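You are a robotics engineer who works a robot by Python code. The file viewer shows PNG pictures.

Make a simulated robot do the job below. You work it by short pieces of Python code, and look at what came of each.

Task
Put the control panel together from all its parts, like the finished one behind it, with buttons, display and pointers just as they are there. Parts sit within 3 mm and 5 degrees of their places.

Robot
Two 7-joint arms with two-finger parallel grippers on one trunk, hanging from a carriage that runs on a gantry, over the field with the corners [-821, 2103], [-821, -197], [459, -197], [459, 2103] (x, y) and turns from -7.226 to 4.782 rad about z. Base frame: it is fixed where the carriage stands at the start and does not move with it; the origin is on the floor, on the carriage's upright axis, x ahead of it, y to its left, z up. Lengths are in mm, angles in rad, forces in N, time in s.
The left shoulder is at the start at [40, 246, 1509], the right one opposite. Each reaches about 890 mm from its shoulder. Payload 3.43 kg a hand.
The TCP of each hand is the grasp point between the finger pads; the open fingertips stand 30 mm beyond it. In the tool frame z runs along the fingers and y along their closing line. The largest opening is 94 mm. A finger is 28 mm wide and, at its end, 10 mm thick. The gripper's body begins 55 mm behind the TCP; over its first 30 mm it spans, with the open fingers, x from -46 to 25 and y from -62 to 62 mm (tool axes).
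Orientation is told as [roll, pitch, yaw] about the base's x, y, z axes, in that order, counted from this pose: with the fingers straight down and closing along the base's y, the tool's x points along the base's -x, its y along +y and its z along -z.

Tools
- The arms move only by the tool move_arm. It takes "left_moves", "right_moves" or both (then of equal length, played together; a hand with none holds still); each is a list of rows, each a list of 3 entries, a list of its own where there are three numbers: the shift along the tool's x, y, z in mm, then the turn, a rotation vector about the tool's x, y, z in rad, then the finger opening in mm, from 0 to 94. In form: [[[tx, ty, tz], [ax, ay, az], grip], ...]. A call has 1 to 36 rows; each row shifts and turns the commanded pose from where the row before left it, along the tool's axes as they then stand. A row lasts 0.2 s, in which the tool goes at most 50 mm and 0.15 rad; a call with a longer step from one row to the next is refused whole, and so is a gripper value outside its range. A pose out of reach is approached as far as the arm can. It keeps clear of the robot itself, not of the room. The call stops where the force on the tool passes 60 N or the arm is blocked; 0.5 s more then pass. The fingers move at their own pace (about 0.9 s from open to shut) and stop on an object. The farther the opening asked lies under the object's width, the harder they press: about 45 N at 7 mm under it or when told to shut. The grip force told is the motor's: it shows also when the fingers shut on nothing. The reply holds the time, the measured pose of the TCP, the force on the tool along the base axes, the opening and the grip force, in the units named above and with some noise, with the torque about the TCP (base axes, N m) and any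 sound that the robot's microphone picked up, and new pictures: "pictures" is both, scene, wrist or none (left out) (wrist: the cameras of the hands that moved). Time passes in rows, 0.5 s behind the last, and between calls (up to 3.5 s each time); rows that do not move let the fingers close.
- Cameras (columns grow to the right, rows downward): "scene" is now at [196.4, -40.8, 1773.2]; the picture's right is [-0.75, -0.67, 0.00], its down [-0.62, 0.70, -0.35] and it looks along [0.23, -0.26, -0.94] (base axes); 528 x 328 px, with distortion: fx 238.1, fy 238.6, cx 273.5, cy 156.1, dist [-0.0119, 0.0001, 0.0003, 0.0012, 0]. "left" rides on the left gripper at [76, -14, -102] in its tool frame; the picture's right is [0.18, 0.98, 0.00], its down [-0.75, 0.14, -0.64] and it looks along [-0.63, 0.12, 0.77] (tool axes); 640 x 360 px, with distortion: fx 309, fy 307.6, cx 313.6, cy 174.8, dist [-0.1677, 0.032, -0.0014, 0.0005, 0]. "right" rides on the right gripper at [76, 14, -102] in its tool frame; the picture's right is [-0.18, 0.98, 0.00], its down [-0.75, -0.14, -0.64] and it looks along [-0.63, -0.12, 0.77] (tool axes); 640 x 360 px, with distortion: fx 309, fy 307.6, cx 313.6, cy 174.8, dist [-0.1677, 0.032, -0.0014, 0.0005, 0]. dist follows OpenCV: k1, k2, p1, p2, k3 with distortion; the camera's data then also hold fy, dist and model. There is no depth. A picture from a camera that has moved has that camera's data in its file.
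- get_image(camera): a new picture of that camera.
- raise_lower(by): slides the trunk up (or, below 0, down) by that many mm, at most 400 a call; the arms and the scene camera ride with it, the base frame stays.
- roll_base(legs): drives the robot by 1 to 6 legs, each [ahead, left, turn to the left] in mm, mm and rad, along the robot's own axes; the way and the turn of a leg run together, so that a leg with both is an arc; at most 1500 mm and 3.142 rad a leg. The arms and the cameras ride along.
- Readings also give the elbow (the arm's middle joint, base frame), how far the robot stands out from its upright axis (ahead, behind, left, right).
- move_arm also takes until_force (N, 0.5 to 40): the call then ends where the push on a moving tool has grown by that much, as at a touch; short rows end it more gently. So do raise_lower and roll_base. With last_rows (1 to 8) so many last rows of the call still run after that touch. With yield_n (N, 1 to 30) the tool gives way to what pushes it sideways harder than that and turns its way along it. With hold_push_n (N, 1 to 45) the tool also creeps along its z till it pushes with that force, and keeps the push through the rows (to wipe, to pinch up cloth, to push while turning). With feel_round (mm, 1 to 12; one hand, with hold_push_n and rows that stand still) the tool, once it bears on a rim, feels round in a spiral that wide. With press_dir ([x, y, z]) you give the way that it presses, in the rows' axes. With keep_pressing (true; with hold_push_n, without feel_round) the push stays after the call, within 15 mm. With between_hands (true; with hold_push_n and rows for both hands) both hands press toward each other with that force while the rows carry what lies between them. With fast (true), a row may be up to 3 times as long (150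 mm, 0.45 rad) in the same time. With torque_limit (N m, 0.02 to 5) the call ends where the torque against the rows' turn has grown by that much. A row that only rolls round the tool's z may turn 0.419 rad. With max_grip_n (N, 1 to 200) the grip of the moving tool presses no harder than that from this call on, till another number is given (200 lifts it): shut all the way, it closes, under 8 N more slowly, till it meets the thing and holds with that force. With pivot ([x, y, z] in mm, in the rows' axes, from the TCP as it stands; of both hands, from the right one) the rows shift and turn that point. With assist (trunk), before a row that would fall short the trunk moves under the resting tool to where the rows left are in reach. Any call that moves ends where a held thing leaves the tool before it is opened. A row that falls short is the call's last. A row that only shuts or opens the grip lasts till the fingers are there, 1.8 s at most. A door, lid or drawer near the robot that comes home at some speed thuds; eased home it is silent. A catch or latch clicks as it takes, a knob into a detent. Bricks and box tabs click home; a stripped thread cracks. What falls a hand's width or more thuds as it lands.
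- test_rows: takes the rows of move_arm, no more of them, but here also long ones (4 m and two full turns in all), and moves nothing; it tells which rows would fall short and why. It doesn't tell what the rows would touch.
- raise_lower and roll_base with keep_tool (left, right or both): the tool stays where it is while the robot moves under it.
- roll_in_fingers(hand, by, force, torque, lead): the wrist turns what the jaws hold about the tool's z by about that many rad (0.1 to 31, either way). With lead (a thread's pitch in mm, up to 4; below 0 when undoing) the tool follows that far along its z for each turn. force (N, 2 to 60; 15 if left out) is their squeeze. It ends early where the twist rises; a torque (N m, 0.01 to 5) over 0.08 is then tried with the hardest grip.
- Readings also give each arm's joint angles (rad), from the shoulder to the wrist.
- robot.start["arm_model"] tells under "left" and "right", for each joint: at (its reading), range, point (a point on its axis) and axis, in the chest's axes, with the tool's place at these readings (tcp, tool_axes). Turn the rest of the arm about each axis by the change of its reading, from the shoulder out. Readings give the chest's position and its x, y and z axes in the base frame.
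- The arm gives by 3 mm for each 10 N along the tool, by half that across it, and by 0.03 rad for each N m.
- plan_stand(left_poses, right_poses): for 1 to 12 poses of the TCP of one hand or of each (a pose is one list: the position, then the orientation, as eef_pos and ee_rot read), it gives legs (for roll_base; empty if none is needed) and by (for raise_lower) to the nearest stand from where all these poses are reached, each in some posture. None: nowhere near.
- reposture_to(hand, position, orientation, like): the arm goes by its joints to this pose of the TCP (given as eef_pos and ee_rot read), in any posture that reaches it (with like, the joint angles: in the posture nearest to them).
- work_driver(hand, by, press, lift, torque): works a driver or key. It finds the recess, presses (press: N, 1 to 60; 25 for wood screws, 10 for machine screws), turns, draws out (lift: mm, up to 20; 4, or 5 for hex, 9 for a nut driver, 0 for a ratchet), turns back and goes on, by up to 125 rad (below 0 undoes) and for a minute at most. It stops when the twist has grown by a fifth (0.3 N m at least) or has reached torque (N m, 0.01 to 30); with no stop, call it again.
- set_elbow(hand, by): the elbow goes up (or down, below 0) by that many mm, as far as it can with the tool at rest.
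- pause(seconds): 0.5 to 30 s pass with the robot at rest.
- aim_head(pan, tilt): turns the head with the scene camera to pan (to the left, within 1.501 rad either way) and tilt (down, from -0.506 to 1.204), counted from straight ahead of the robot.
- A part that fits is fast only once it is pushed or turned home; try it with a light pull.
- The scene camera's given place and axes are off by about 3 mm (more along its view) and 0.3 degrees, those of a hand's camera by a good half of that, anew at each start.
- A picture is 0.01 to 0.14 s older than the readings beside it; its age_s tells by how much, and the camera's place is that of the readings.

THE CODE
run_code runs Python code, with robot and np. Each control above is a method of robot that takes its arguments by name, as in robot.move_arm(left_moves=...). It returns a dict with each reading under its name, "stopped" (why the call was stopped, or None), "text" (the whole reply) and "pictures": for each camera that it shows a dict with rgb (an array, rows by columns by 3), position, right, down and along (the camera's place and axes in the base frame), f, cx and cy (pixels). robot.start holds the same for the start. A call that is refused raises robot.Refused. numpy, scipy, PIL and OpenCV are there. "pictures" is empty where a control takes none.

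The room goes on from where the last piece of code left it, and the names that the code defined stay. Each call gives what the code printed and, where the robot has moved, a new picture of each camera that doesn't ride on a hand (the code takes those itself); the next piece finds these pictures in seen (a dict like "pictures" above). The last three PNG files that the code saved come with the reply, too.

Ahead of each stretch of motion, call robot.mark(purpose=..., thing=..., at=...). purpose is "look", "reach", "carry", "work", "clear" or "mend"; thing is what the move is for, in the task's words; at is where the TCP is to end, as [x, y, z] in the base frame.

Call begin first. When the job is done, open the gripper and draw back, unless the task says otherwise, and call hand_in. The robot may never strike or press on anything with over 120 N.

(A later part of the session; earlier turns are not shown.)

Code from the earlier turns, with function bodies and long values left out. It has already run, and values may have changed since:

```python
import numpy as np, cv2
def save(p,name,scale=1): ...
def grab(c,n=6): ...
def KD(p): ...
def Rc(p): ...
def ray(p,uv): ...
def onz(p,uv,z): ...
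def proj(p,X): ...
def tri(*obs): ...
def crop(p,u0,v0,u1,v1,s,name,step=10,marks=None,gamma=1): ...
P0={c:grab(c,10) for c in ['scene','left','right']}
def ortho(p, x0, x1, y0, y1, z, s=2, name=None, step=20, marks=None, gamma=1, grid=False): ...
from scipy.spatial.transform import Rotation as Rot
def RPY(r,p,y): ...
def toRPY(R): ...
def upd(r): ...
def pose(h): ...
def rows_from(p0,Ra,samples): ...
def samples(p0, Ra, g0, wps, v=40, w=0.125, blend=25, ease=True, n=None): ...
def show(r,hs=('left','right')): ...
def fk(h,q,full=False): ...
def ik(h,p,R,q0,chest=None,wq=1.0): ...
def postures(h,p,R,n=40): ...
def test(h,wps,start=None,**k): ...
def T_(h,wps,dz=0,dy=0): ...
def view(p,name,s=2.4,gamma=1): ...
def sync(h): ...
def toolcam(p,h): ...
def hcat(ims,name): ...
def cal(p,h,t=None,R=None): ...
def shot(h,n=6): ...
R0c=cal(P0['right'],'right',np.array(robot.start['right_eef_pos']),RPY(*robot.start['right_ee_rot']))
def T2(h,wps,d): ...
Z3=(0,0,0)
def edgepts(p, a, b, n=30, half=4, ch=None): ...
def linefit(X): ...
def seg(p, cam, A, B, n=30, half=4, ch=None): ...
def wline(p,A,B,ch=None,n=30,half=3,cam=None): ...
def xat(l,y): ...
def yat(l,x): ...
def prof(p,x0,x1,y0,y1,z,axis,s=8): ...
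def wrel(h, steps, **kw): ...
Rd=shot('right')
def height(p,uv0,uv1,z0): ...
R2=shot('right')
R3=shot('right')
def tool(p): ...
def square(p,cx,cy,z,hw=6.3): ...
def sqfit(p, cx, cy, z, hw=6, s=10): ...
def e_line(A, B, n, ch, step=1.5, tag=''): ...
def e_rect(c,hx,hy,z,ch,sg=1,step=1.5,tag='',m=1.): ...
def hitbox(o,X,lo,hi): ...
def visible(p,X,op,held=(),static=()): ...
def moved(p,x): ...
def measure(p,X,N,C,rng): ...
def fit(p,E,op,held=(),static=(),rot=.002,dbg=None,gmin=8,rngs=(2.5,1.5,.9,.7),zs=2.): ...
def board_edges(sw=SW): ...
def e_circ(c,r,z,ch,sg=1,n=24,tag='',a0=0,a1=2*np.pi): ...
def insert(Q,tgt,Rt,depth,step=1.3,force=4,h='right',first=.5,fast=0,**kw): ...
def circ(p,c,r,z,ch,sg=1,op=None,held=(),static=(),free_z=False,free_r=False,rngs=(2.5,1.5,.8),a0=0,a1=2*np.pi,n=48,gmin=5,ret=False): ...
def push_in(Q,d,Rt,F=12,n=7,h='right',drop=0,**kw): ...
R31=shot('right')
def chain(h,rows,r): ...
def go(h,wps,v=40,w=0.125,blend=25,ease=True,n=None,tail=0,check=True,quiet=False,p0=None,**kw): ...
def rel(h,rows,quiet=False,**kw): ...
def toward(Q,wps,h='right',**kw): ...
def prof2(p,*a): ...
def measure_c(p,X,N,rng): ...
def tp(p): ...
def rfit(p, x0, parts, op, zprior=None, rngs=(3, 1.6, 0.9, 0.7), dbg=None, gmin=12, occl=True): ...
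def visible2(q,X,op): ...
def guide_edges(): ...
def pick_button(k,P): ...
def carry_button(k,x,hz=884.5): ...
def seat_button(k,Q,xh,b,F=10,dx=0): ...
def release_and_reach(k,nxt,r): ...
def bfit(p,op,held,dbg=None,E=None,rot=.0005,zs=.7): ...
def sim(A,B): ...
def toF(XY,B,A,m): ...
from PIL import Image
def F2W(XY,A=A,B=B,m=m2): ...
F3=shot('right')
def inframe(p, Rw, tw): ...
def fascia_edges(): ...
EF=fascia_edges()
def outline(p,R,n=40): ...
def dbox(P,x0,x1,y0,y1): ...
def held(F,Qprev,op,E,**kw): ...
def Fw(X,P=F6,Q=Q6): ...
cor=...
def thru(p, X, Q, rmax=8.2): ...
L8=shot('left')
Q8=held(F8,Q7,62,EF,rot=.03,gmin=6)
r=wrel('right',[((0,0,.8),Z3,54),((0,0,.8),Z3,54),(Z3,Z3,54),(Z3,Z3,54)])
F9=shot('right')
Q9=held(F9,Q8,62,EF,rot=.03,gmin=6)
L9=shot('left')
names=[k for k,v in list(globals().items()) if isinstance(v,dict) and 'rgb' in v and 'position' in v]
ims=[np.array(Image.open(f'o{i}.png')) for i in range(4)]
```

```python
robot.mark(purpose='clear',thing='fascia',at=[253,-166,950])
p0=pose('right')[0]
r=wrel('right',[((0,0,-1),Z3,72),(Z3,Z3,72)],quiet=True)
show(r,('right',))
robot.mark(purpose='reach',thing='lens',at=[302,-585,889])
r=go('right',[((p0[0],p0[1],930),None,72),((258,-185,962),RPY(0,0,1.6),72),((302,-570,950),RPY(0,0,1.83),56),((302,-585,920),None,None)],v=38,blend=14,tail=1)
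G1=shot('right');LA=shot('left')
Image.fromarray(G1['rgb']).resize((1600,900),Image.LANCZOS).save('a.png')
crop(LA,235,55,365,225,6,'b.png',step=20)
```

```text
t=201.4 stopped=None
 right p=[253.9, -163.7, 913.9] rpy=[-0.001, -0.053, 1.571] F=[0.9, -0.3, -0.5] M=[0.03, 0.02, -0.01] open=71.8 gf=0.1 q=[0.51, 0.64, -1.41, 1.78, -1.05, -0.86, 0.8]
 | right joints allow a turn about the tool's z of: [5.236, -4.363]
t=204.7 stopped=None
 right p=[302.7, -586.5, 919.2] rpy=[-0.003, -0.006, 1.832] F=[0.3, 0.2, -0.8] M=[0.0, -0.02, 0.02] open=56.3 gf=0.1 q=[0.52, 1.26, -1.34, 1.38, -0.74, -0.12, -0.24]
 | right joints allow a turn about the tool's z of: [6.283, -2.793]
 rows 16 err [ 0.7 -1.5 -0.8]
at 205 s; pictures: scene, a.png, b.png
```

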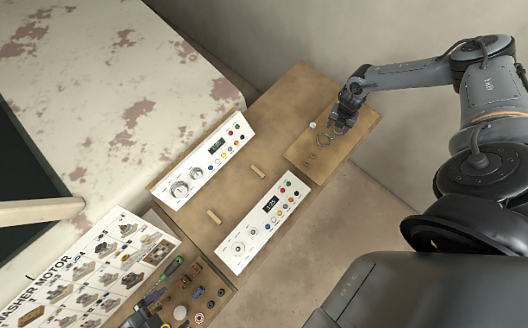

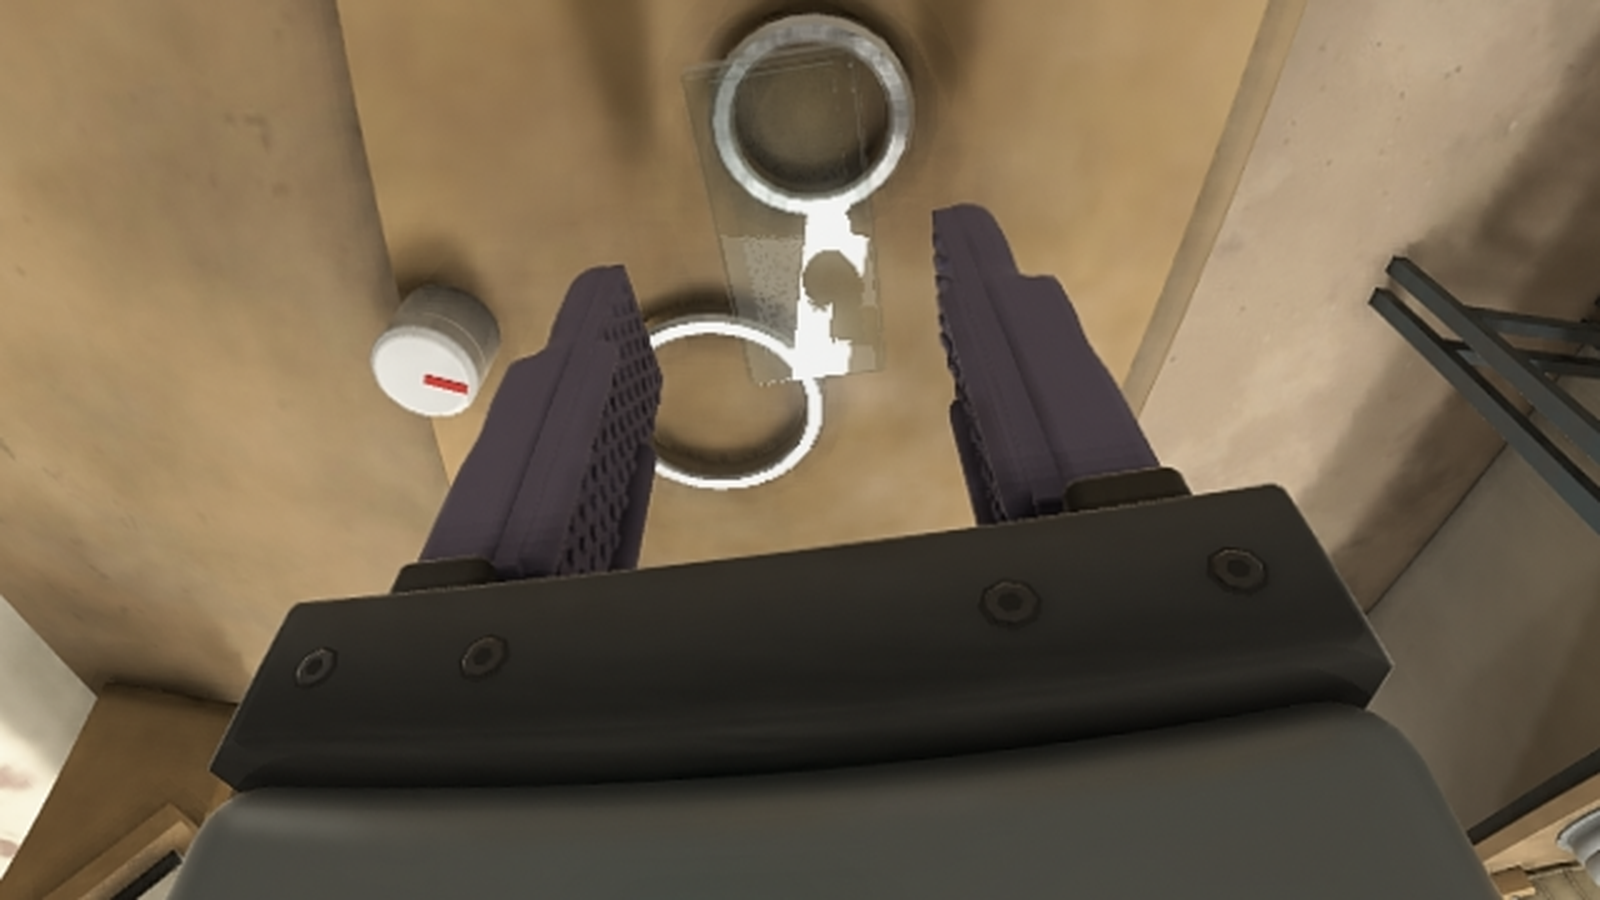

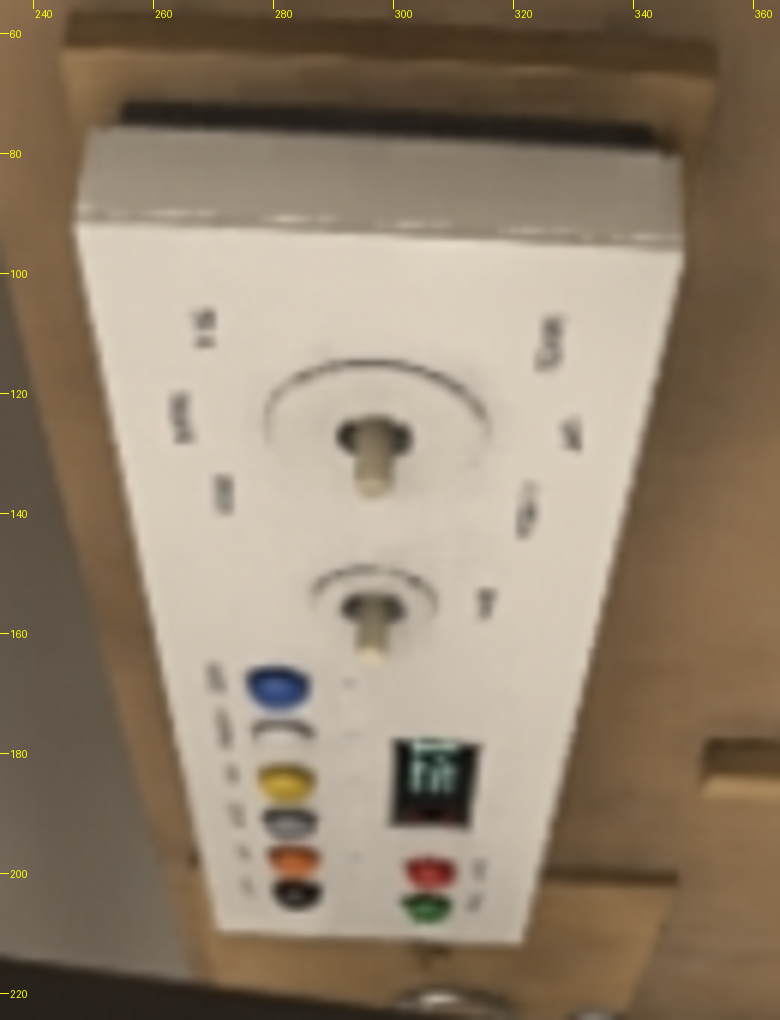

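```python
crop(G1,262,0,372,165,8,'a.png',step=10,gamma=1.2)
uv=proj(R2,[(300,-590,858)])[0];print(uv)
crop(R2,60,165,180,255,10,'b.png',step=10,gamma=1)
uv=proj(R0c,[(300,-590,858)])[0];print(uv)
crop(R0c,325,80,405,135,14,'c.png',step=10,gamma=1)
```

```text
[101.08286342 208.7380711 ]
[357.16152835 104.98018193]
at 205 s; pictures: a.png, b.png, c.png
```

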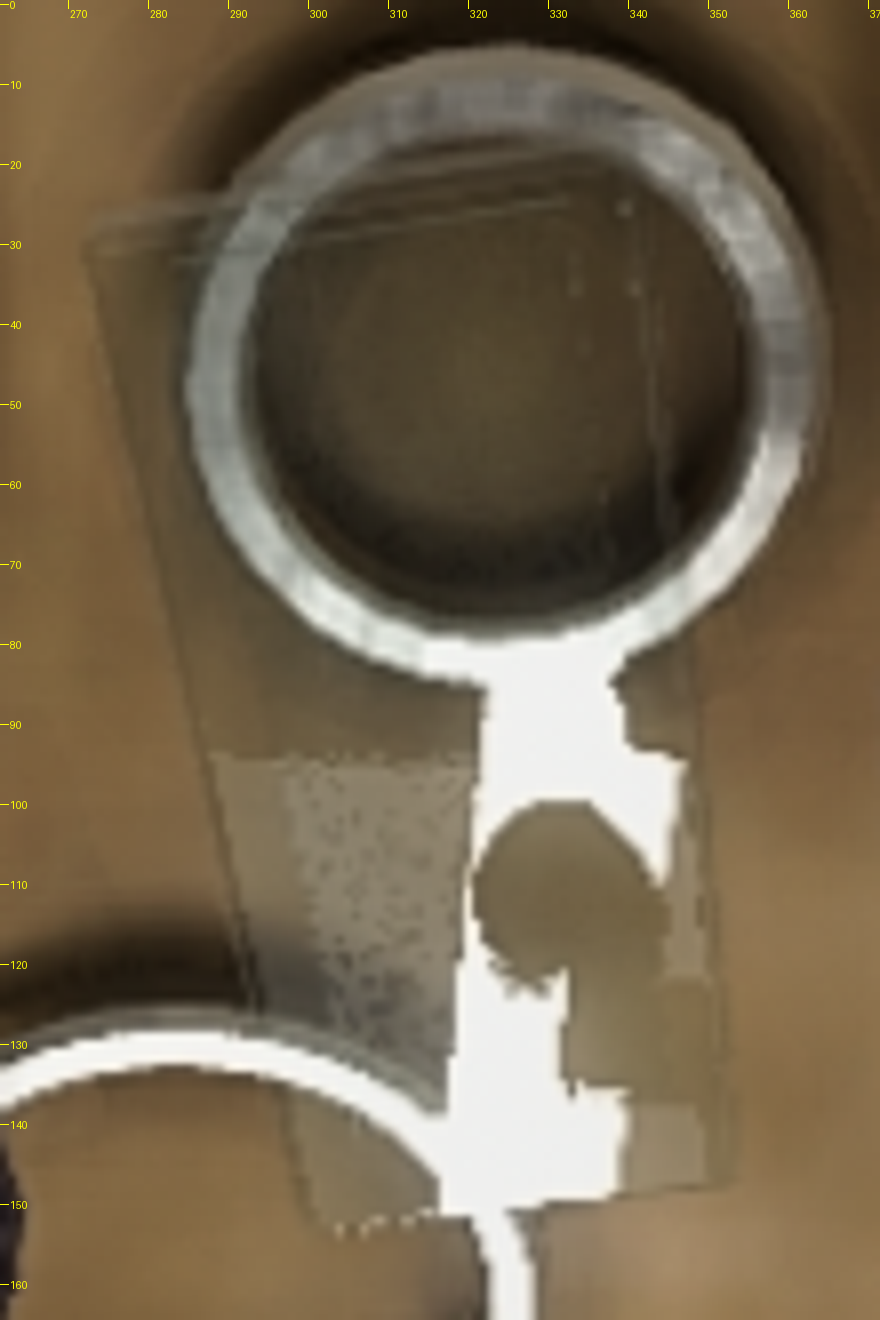

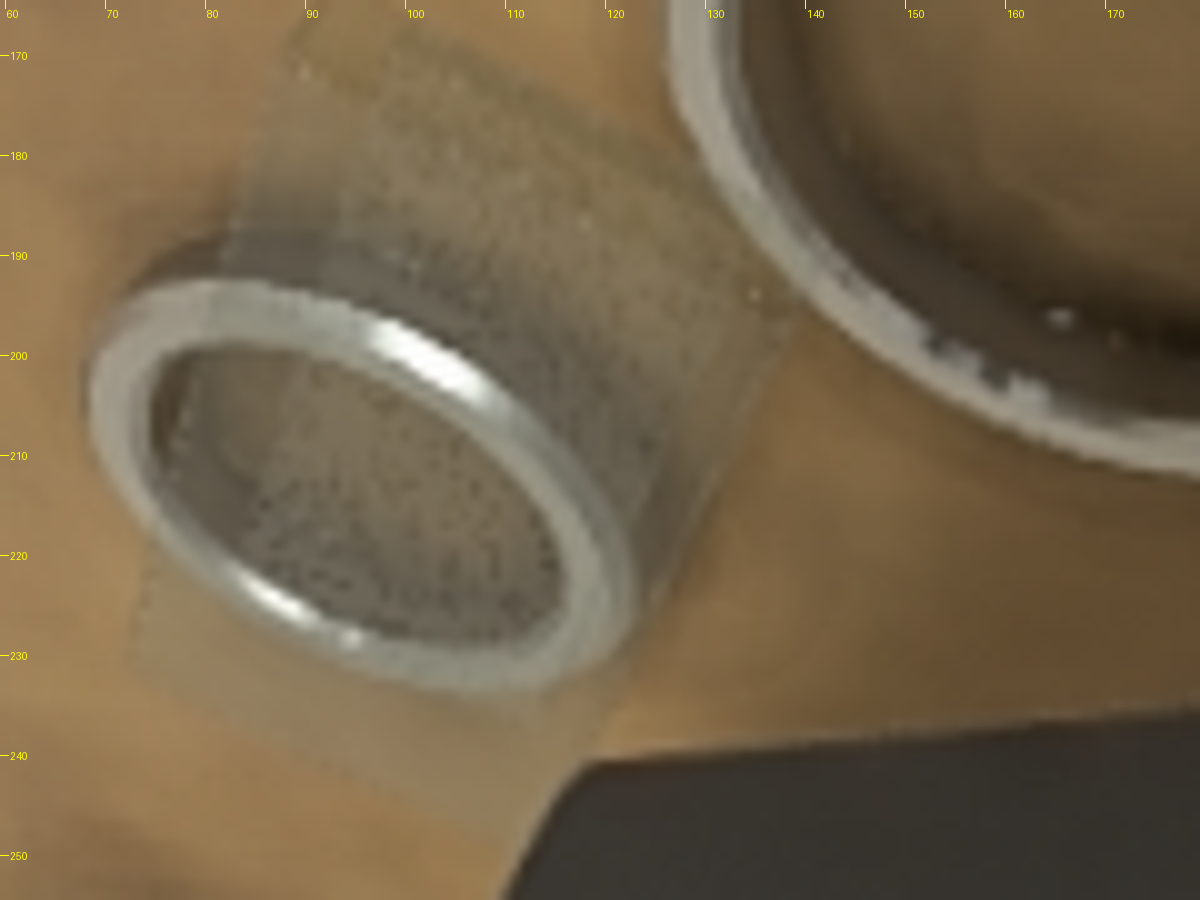

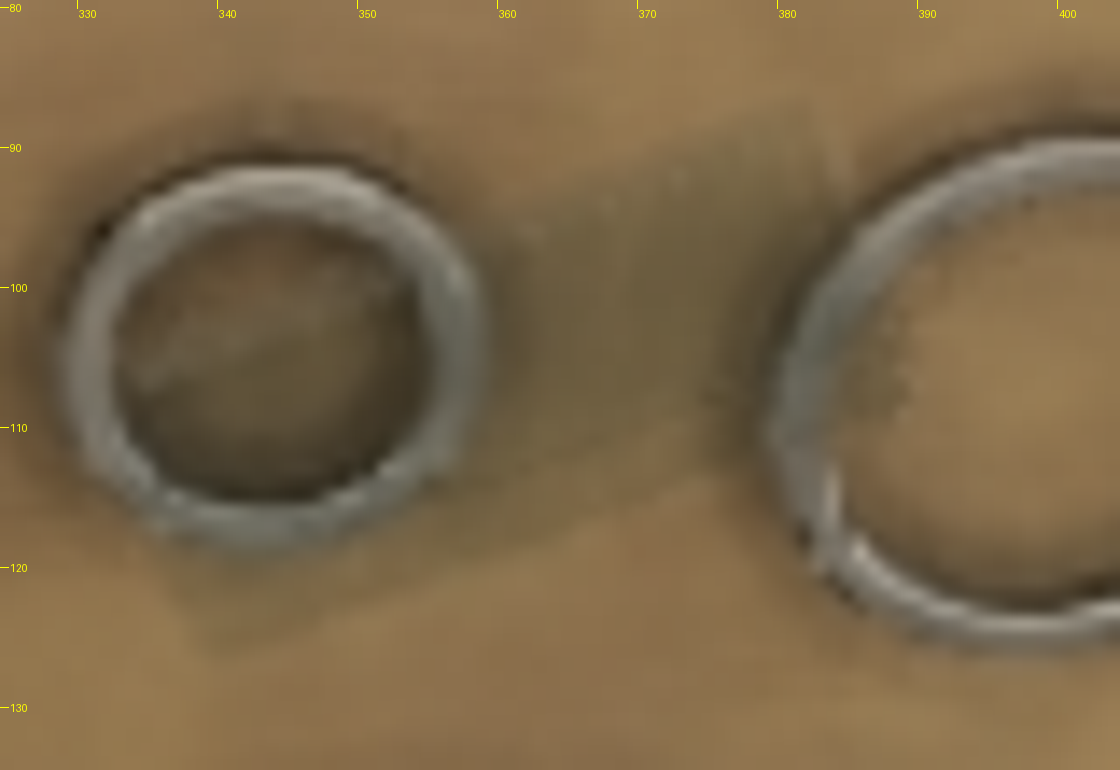

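```python
def tri2(obs):
    A_=np.zeros((3,3));b=np.zeros(3)
    for p,uv in obs:
        d=ray(p,np.array(uv,float));d/=np.linalg.norm(d);M=np.eye(3)-np.outer(d,d);A_+=M;b+=M@p['position']
    X=np.linalg.solve(A_,b);return X,[ (proj(p,[X])[0]-uv).round(1).tolist() for p,uv in obs]
for nm,obs in [('+x-y',[(G1,(271.8,31)),(R0c,(339,126.5)),(F3,(50,246.5))]),('-x-y',[(G1,(341,21)),(R2,(72,232)),(F3,(27,247.5))]),('-x+y',[(G1,(353.5,147)),(R0c,(382,86.5))]),('+x+y',[(G1,(301,153.5)),(R2,(139,197)),(R0c,(389,109.5))])]:
    X,e=tri2(obs);print(nm,X.round(1),e)
print(G1['position'])
for p,nm in((G1,'G1'),(R2,'R2'),(R0c,'R0c'),(R3,'R3')):
    for z in(853,856):
        print(nm,z,end=' ');circ(p,onz(p,proj(p,[(300.5,-607,853)])[0],z),20.5,z,(0,0,1),sg=1,free_r=True)
crop(R2,60,145,160,255,10,'b.png',step=10,gamma=1)
def enh(p,u0,v0,u1,v1,s,name,lo=2,hi=70):
    a=p['rgb'][v0:v1,u0:u1].astype(float);l,h=np.percentile(a,lo),np.percentile(a,hi)
    im=p['rgb'].astype(float);crop(np.clip((im-l)/(h-l)*255,0,255).astype(np.uint8),u0,v0,u1,v1,s,name,step=10)
enh(G1,262,10,362,100,12,'a.png',hi=85)
```

```text
+x-y [ 326.3 -619.9  863.9] [[-0.6, 0.6], [-0.2, -0.2], [-0.1, 0.0]]
-x-y [ 294.3 -627.5  864. ] [[-1.9, -0.4], [-0.5, -1.0], [-0.4, 0.4]]
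-x+y [ 276.1 -554.3  862.3] [[0.3, -0.3], [0.2, 0.1]]
+x+y [ 309.8 -547.5  864.8] [[-2.8, 0.9], [-1.4, -0.3], [-0.3, -0.7]]
[ 308.3949665  -660.84349901 1017.72137591]
G1 853 circ [ 299.43 -609.59  853.     20.61] n 39 med 0.06
G1 856 circ [ 299.6  -610.54  856.     20.24] n 36 med 0.05
R2 853 circ [ 300.32 -607.93  853.     21.71] n 42 med 0.17
R2 856 circ [ 299.91 -603.19  856.     21.26] n 43 med 0.17
R0c 853 circ [ 299.64 -607.97  853.     21.21] n 44 med 0.19
R0c 856 circ [ 298.08 -608.01  856.     21.05] n 44 med 0.18
R3 853 circ [ 299.79 -608.7   853.     21.99] n 44 med 0.19
R3 856 circ [ 299.33 -603.56  856.     21.51] n 44 med 0.16
at 205 s; pictures: b.png, a.png
```

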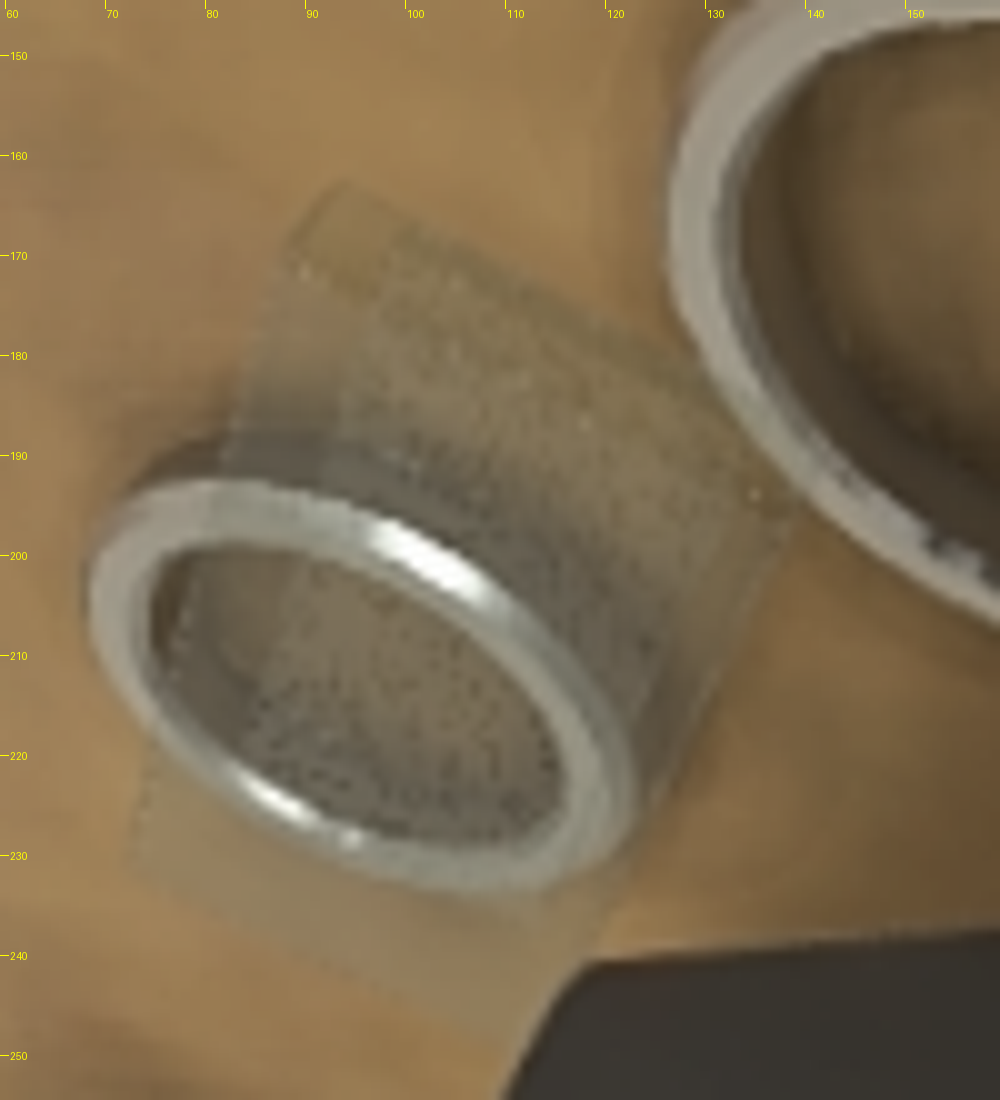

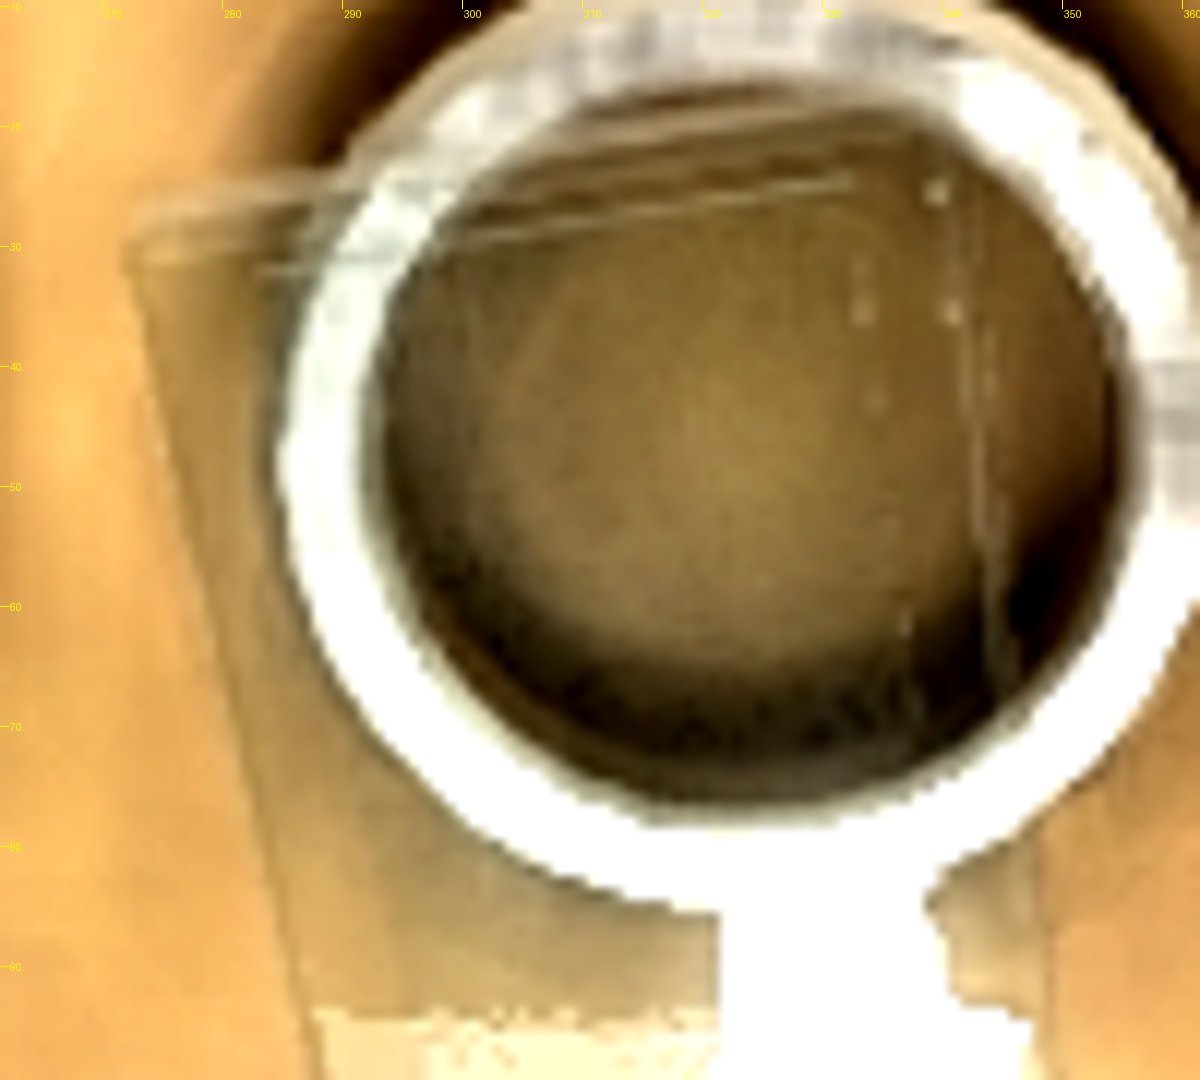

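```python
c=onz(G1,np.array([(271.8,31),(340.5,20.5),(353.5,147),(301,153.5)]),863.8);print(c.round(1),c.mean(0).round(2))
def lens_edges(zt,c=(0,0),L=37.5,W=16.7):
    return e_rect(c,W,L,zt,(1,0,-.4),sg=-1,tag='')
X,e=tri2([(G1,(353.5,147)),(R2,(87.6,170.5)),(R0c,(382,86.5))]);print(X.round(1),e)
for h in(4,5,6,7):print(h,proj(R2,[X-[0,0,h]])[0].round(1))
aL=np.arctan2(*(c[2]+c[3]-c[0]-c[1])[1::-1]);print('angle',aL)
cL=c.mean(0)
Rl=Rot.from_rotvec([0,0,np.pi/2-aL]).as_matrix()
QL1=inframe(G1,Rl,-Rl@cL)
ortho(QL1,-30,30,-50,50,0,14,'a.png',step=5,gamma=.8)
```

```text
[[ 326.  -620.2  863.8]
 [ 293.6 -627.5  863.8]
 [ 276.6 -555.1  863.8]
 [ 308.1 -547.6  863.8]] [ 301.08 -587.62  863.8 ]
[ 276.7 -555.1  863.8] [[-0.2, -0.0], [-1.2, -2.2], [-0.2, 1.0]]
4 [ 89.9 164.1]
5 [ 90.8 163.1]
6 [ 91.6 162.1]
7 [ 92.5 161.1]
angle 1.8069253717960057
at 205 s; pictures: a.png
```

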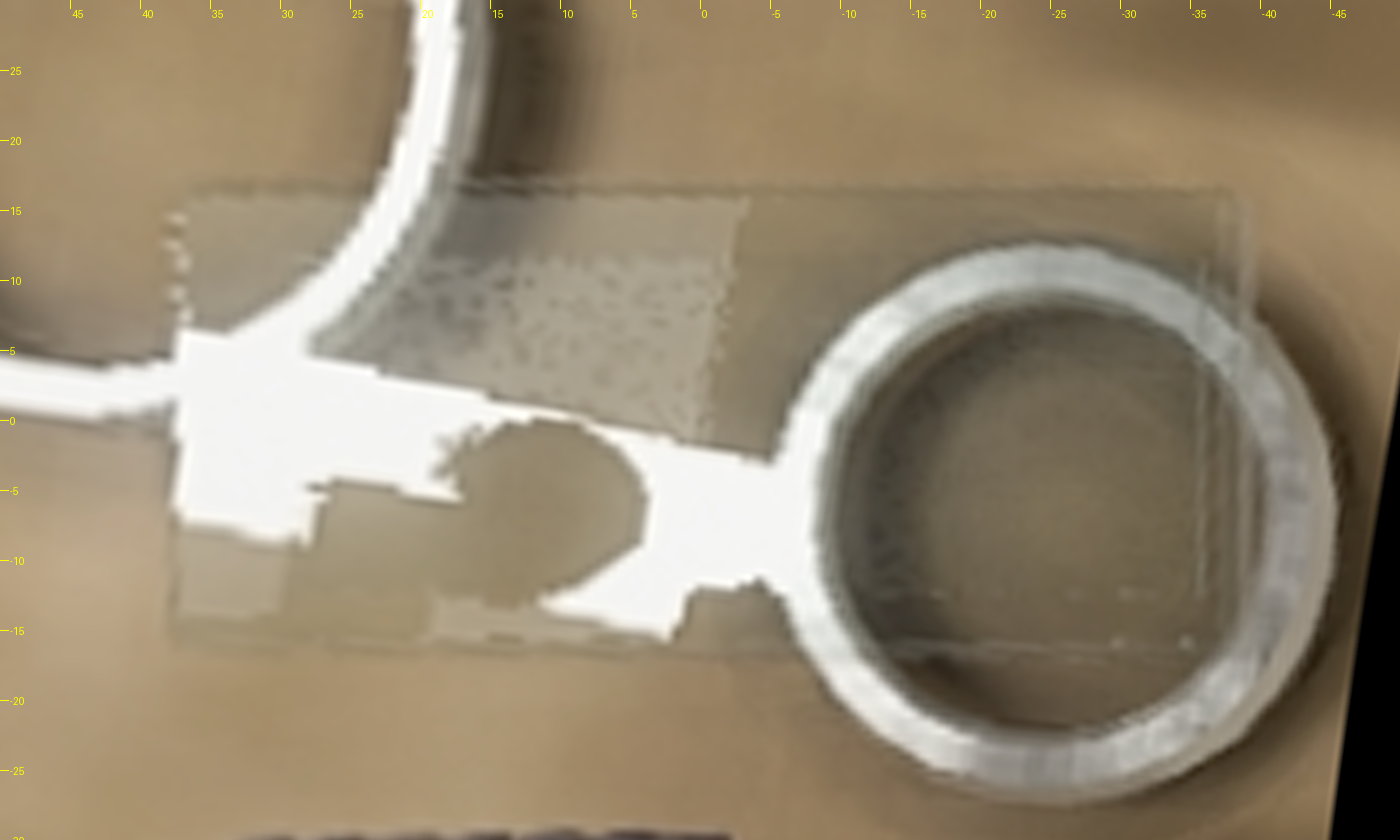

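```python
r=toward(G1,[((cL[0],cL[1],900),RPY(0,0,aL),46),((cL[0],cL[1],888.6),None,44)],v=12,blend=3,quiet=True)
r=rel('right',[(Z3,Z3,27)])
G2=shot('right')
crop(G2,200,0,440,215,6,'a.png',step=20,gamma=.9)
QL2=inframe(G2,Rl,-Rl@cL);print(QL2['t'])
ortho(QL2,-30,30,-50,50,0,14,'b.png',step=5,gamma=.8)
```

```text
t=207.2 stopped=None
 right p=[300.9, -587.9, 890.6] rpy=[0.003, -0.001, 1.81] F=[0.7, 0.1, 0.7] M=[-0.03, -0.04, 0.0] open=32.7 gf=35.7 q=[0.49, 1.19, -1.35, 1.28, -0.71, -0.11, -0.25]
 | right joints allow a turn about the tool's z of: [6.283, -2.967]
[-0.23731675 -0.23311854 26.8       ]
at 207 s; pictures: scene, a.png, b.png
```

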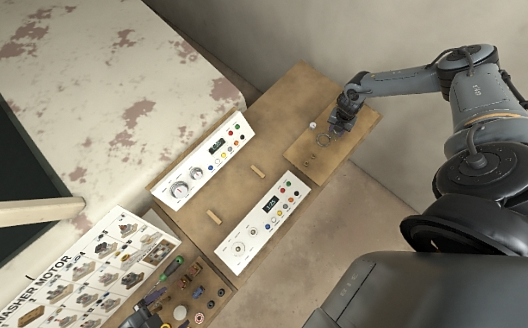

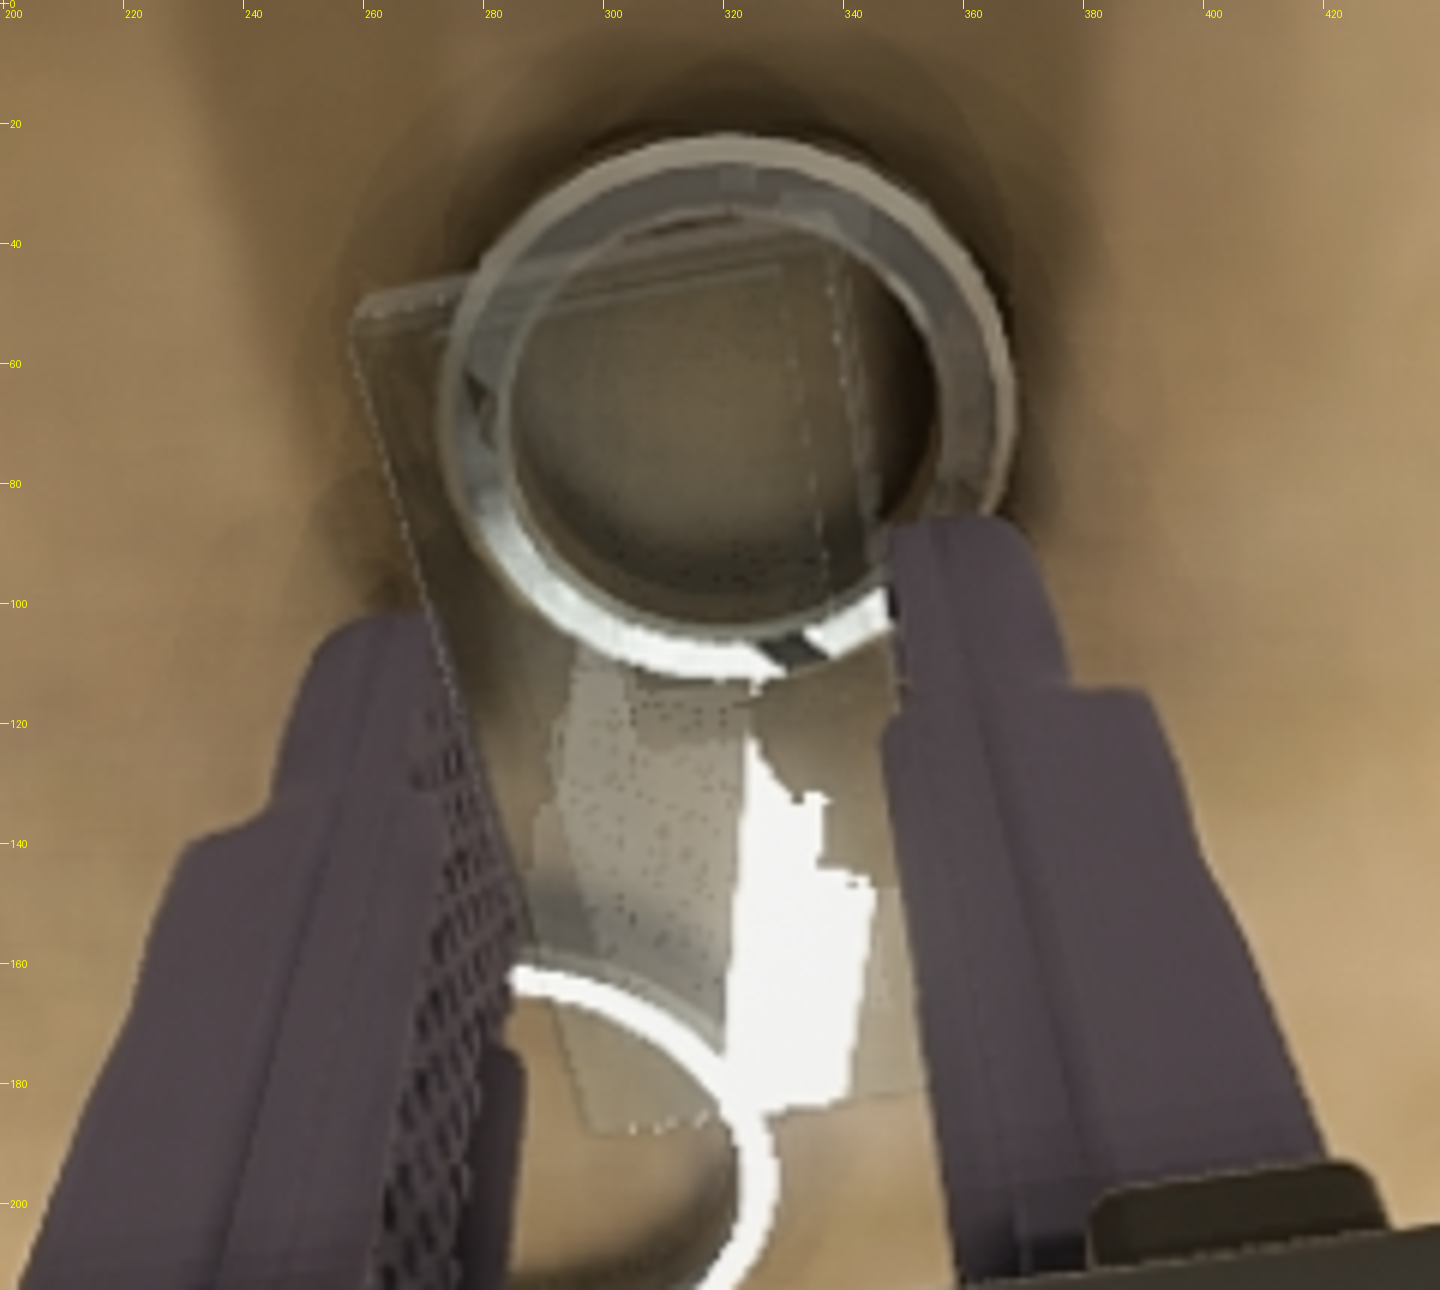

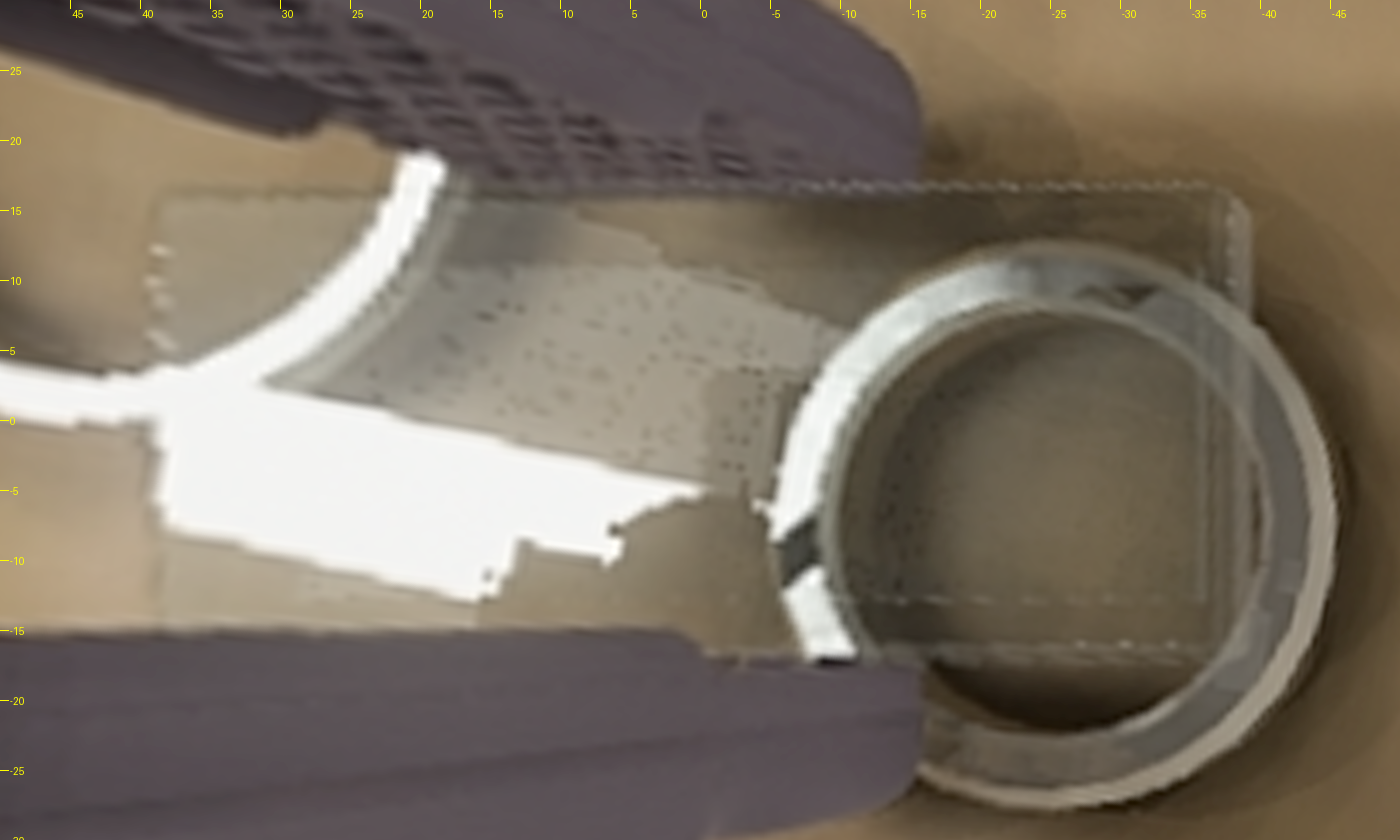

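```python
robot.mark(purpose='carry',thing='lens',at=[298,-177.9,917.5])
p0=pose('right')[0]
r=go('right',[((p0[0],p0[1],915),None,None),((301,-540,952),None,None),((298,-200,955),RPY(0,0,np.pi/2),None),((298,-178.3,940),None,None),((298,-178.3,926),None,None)],v=34,blend=12,tail=1)
G3=shot('right');LB=shot('left')
crop(G3,200,0,440,215,6,'a.png',step=20,gamma=.7)
ortho(G3,268,328,-228,-128,886.3,14,'b.png',step=5,gamma=.6)
crop(LB,275,150,335,215,14,'c.png',step=10)
```

```text
t=211.0 stopped=None
 right p=[296.0, -178.0, 925.7] rpy=[-0.005, 0.003, 1.571] F=[0.1, -0.7, 0.2] M=[-0.01, 0.0, 0.0] open=32.7 gf=35.5 q=[0.57, 0.61, -1.36, 1.72, -1.19, -0.83, 0.85]
 | right joints allow a turn about the tool's z of: [5.585, -4.363]
 rows 17 err [-2.   0.3 -0.3]
at 211 s; pictures: scene, a.png, b.png, c.png
```

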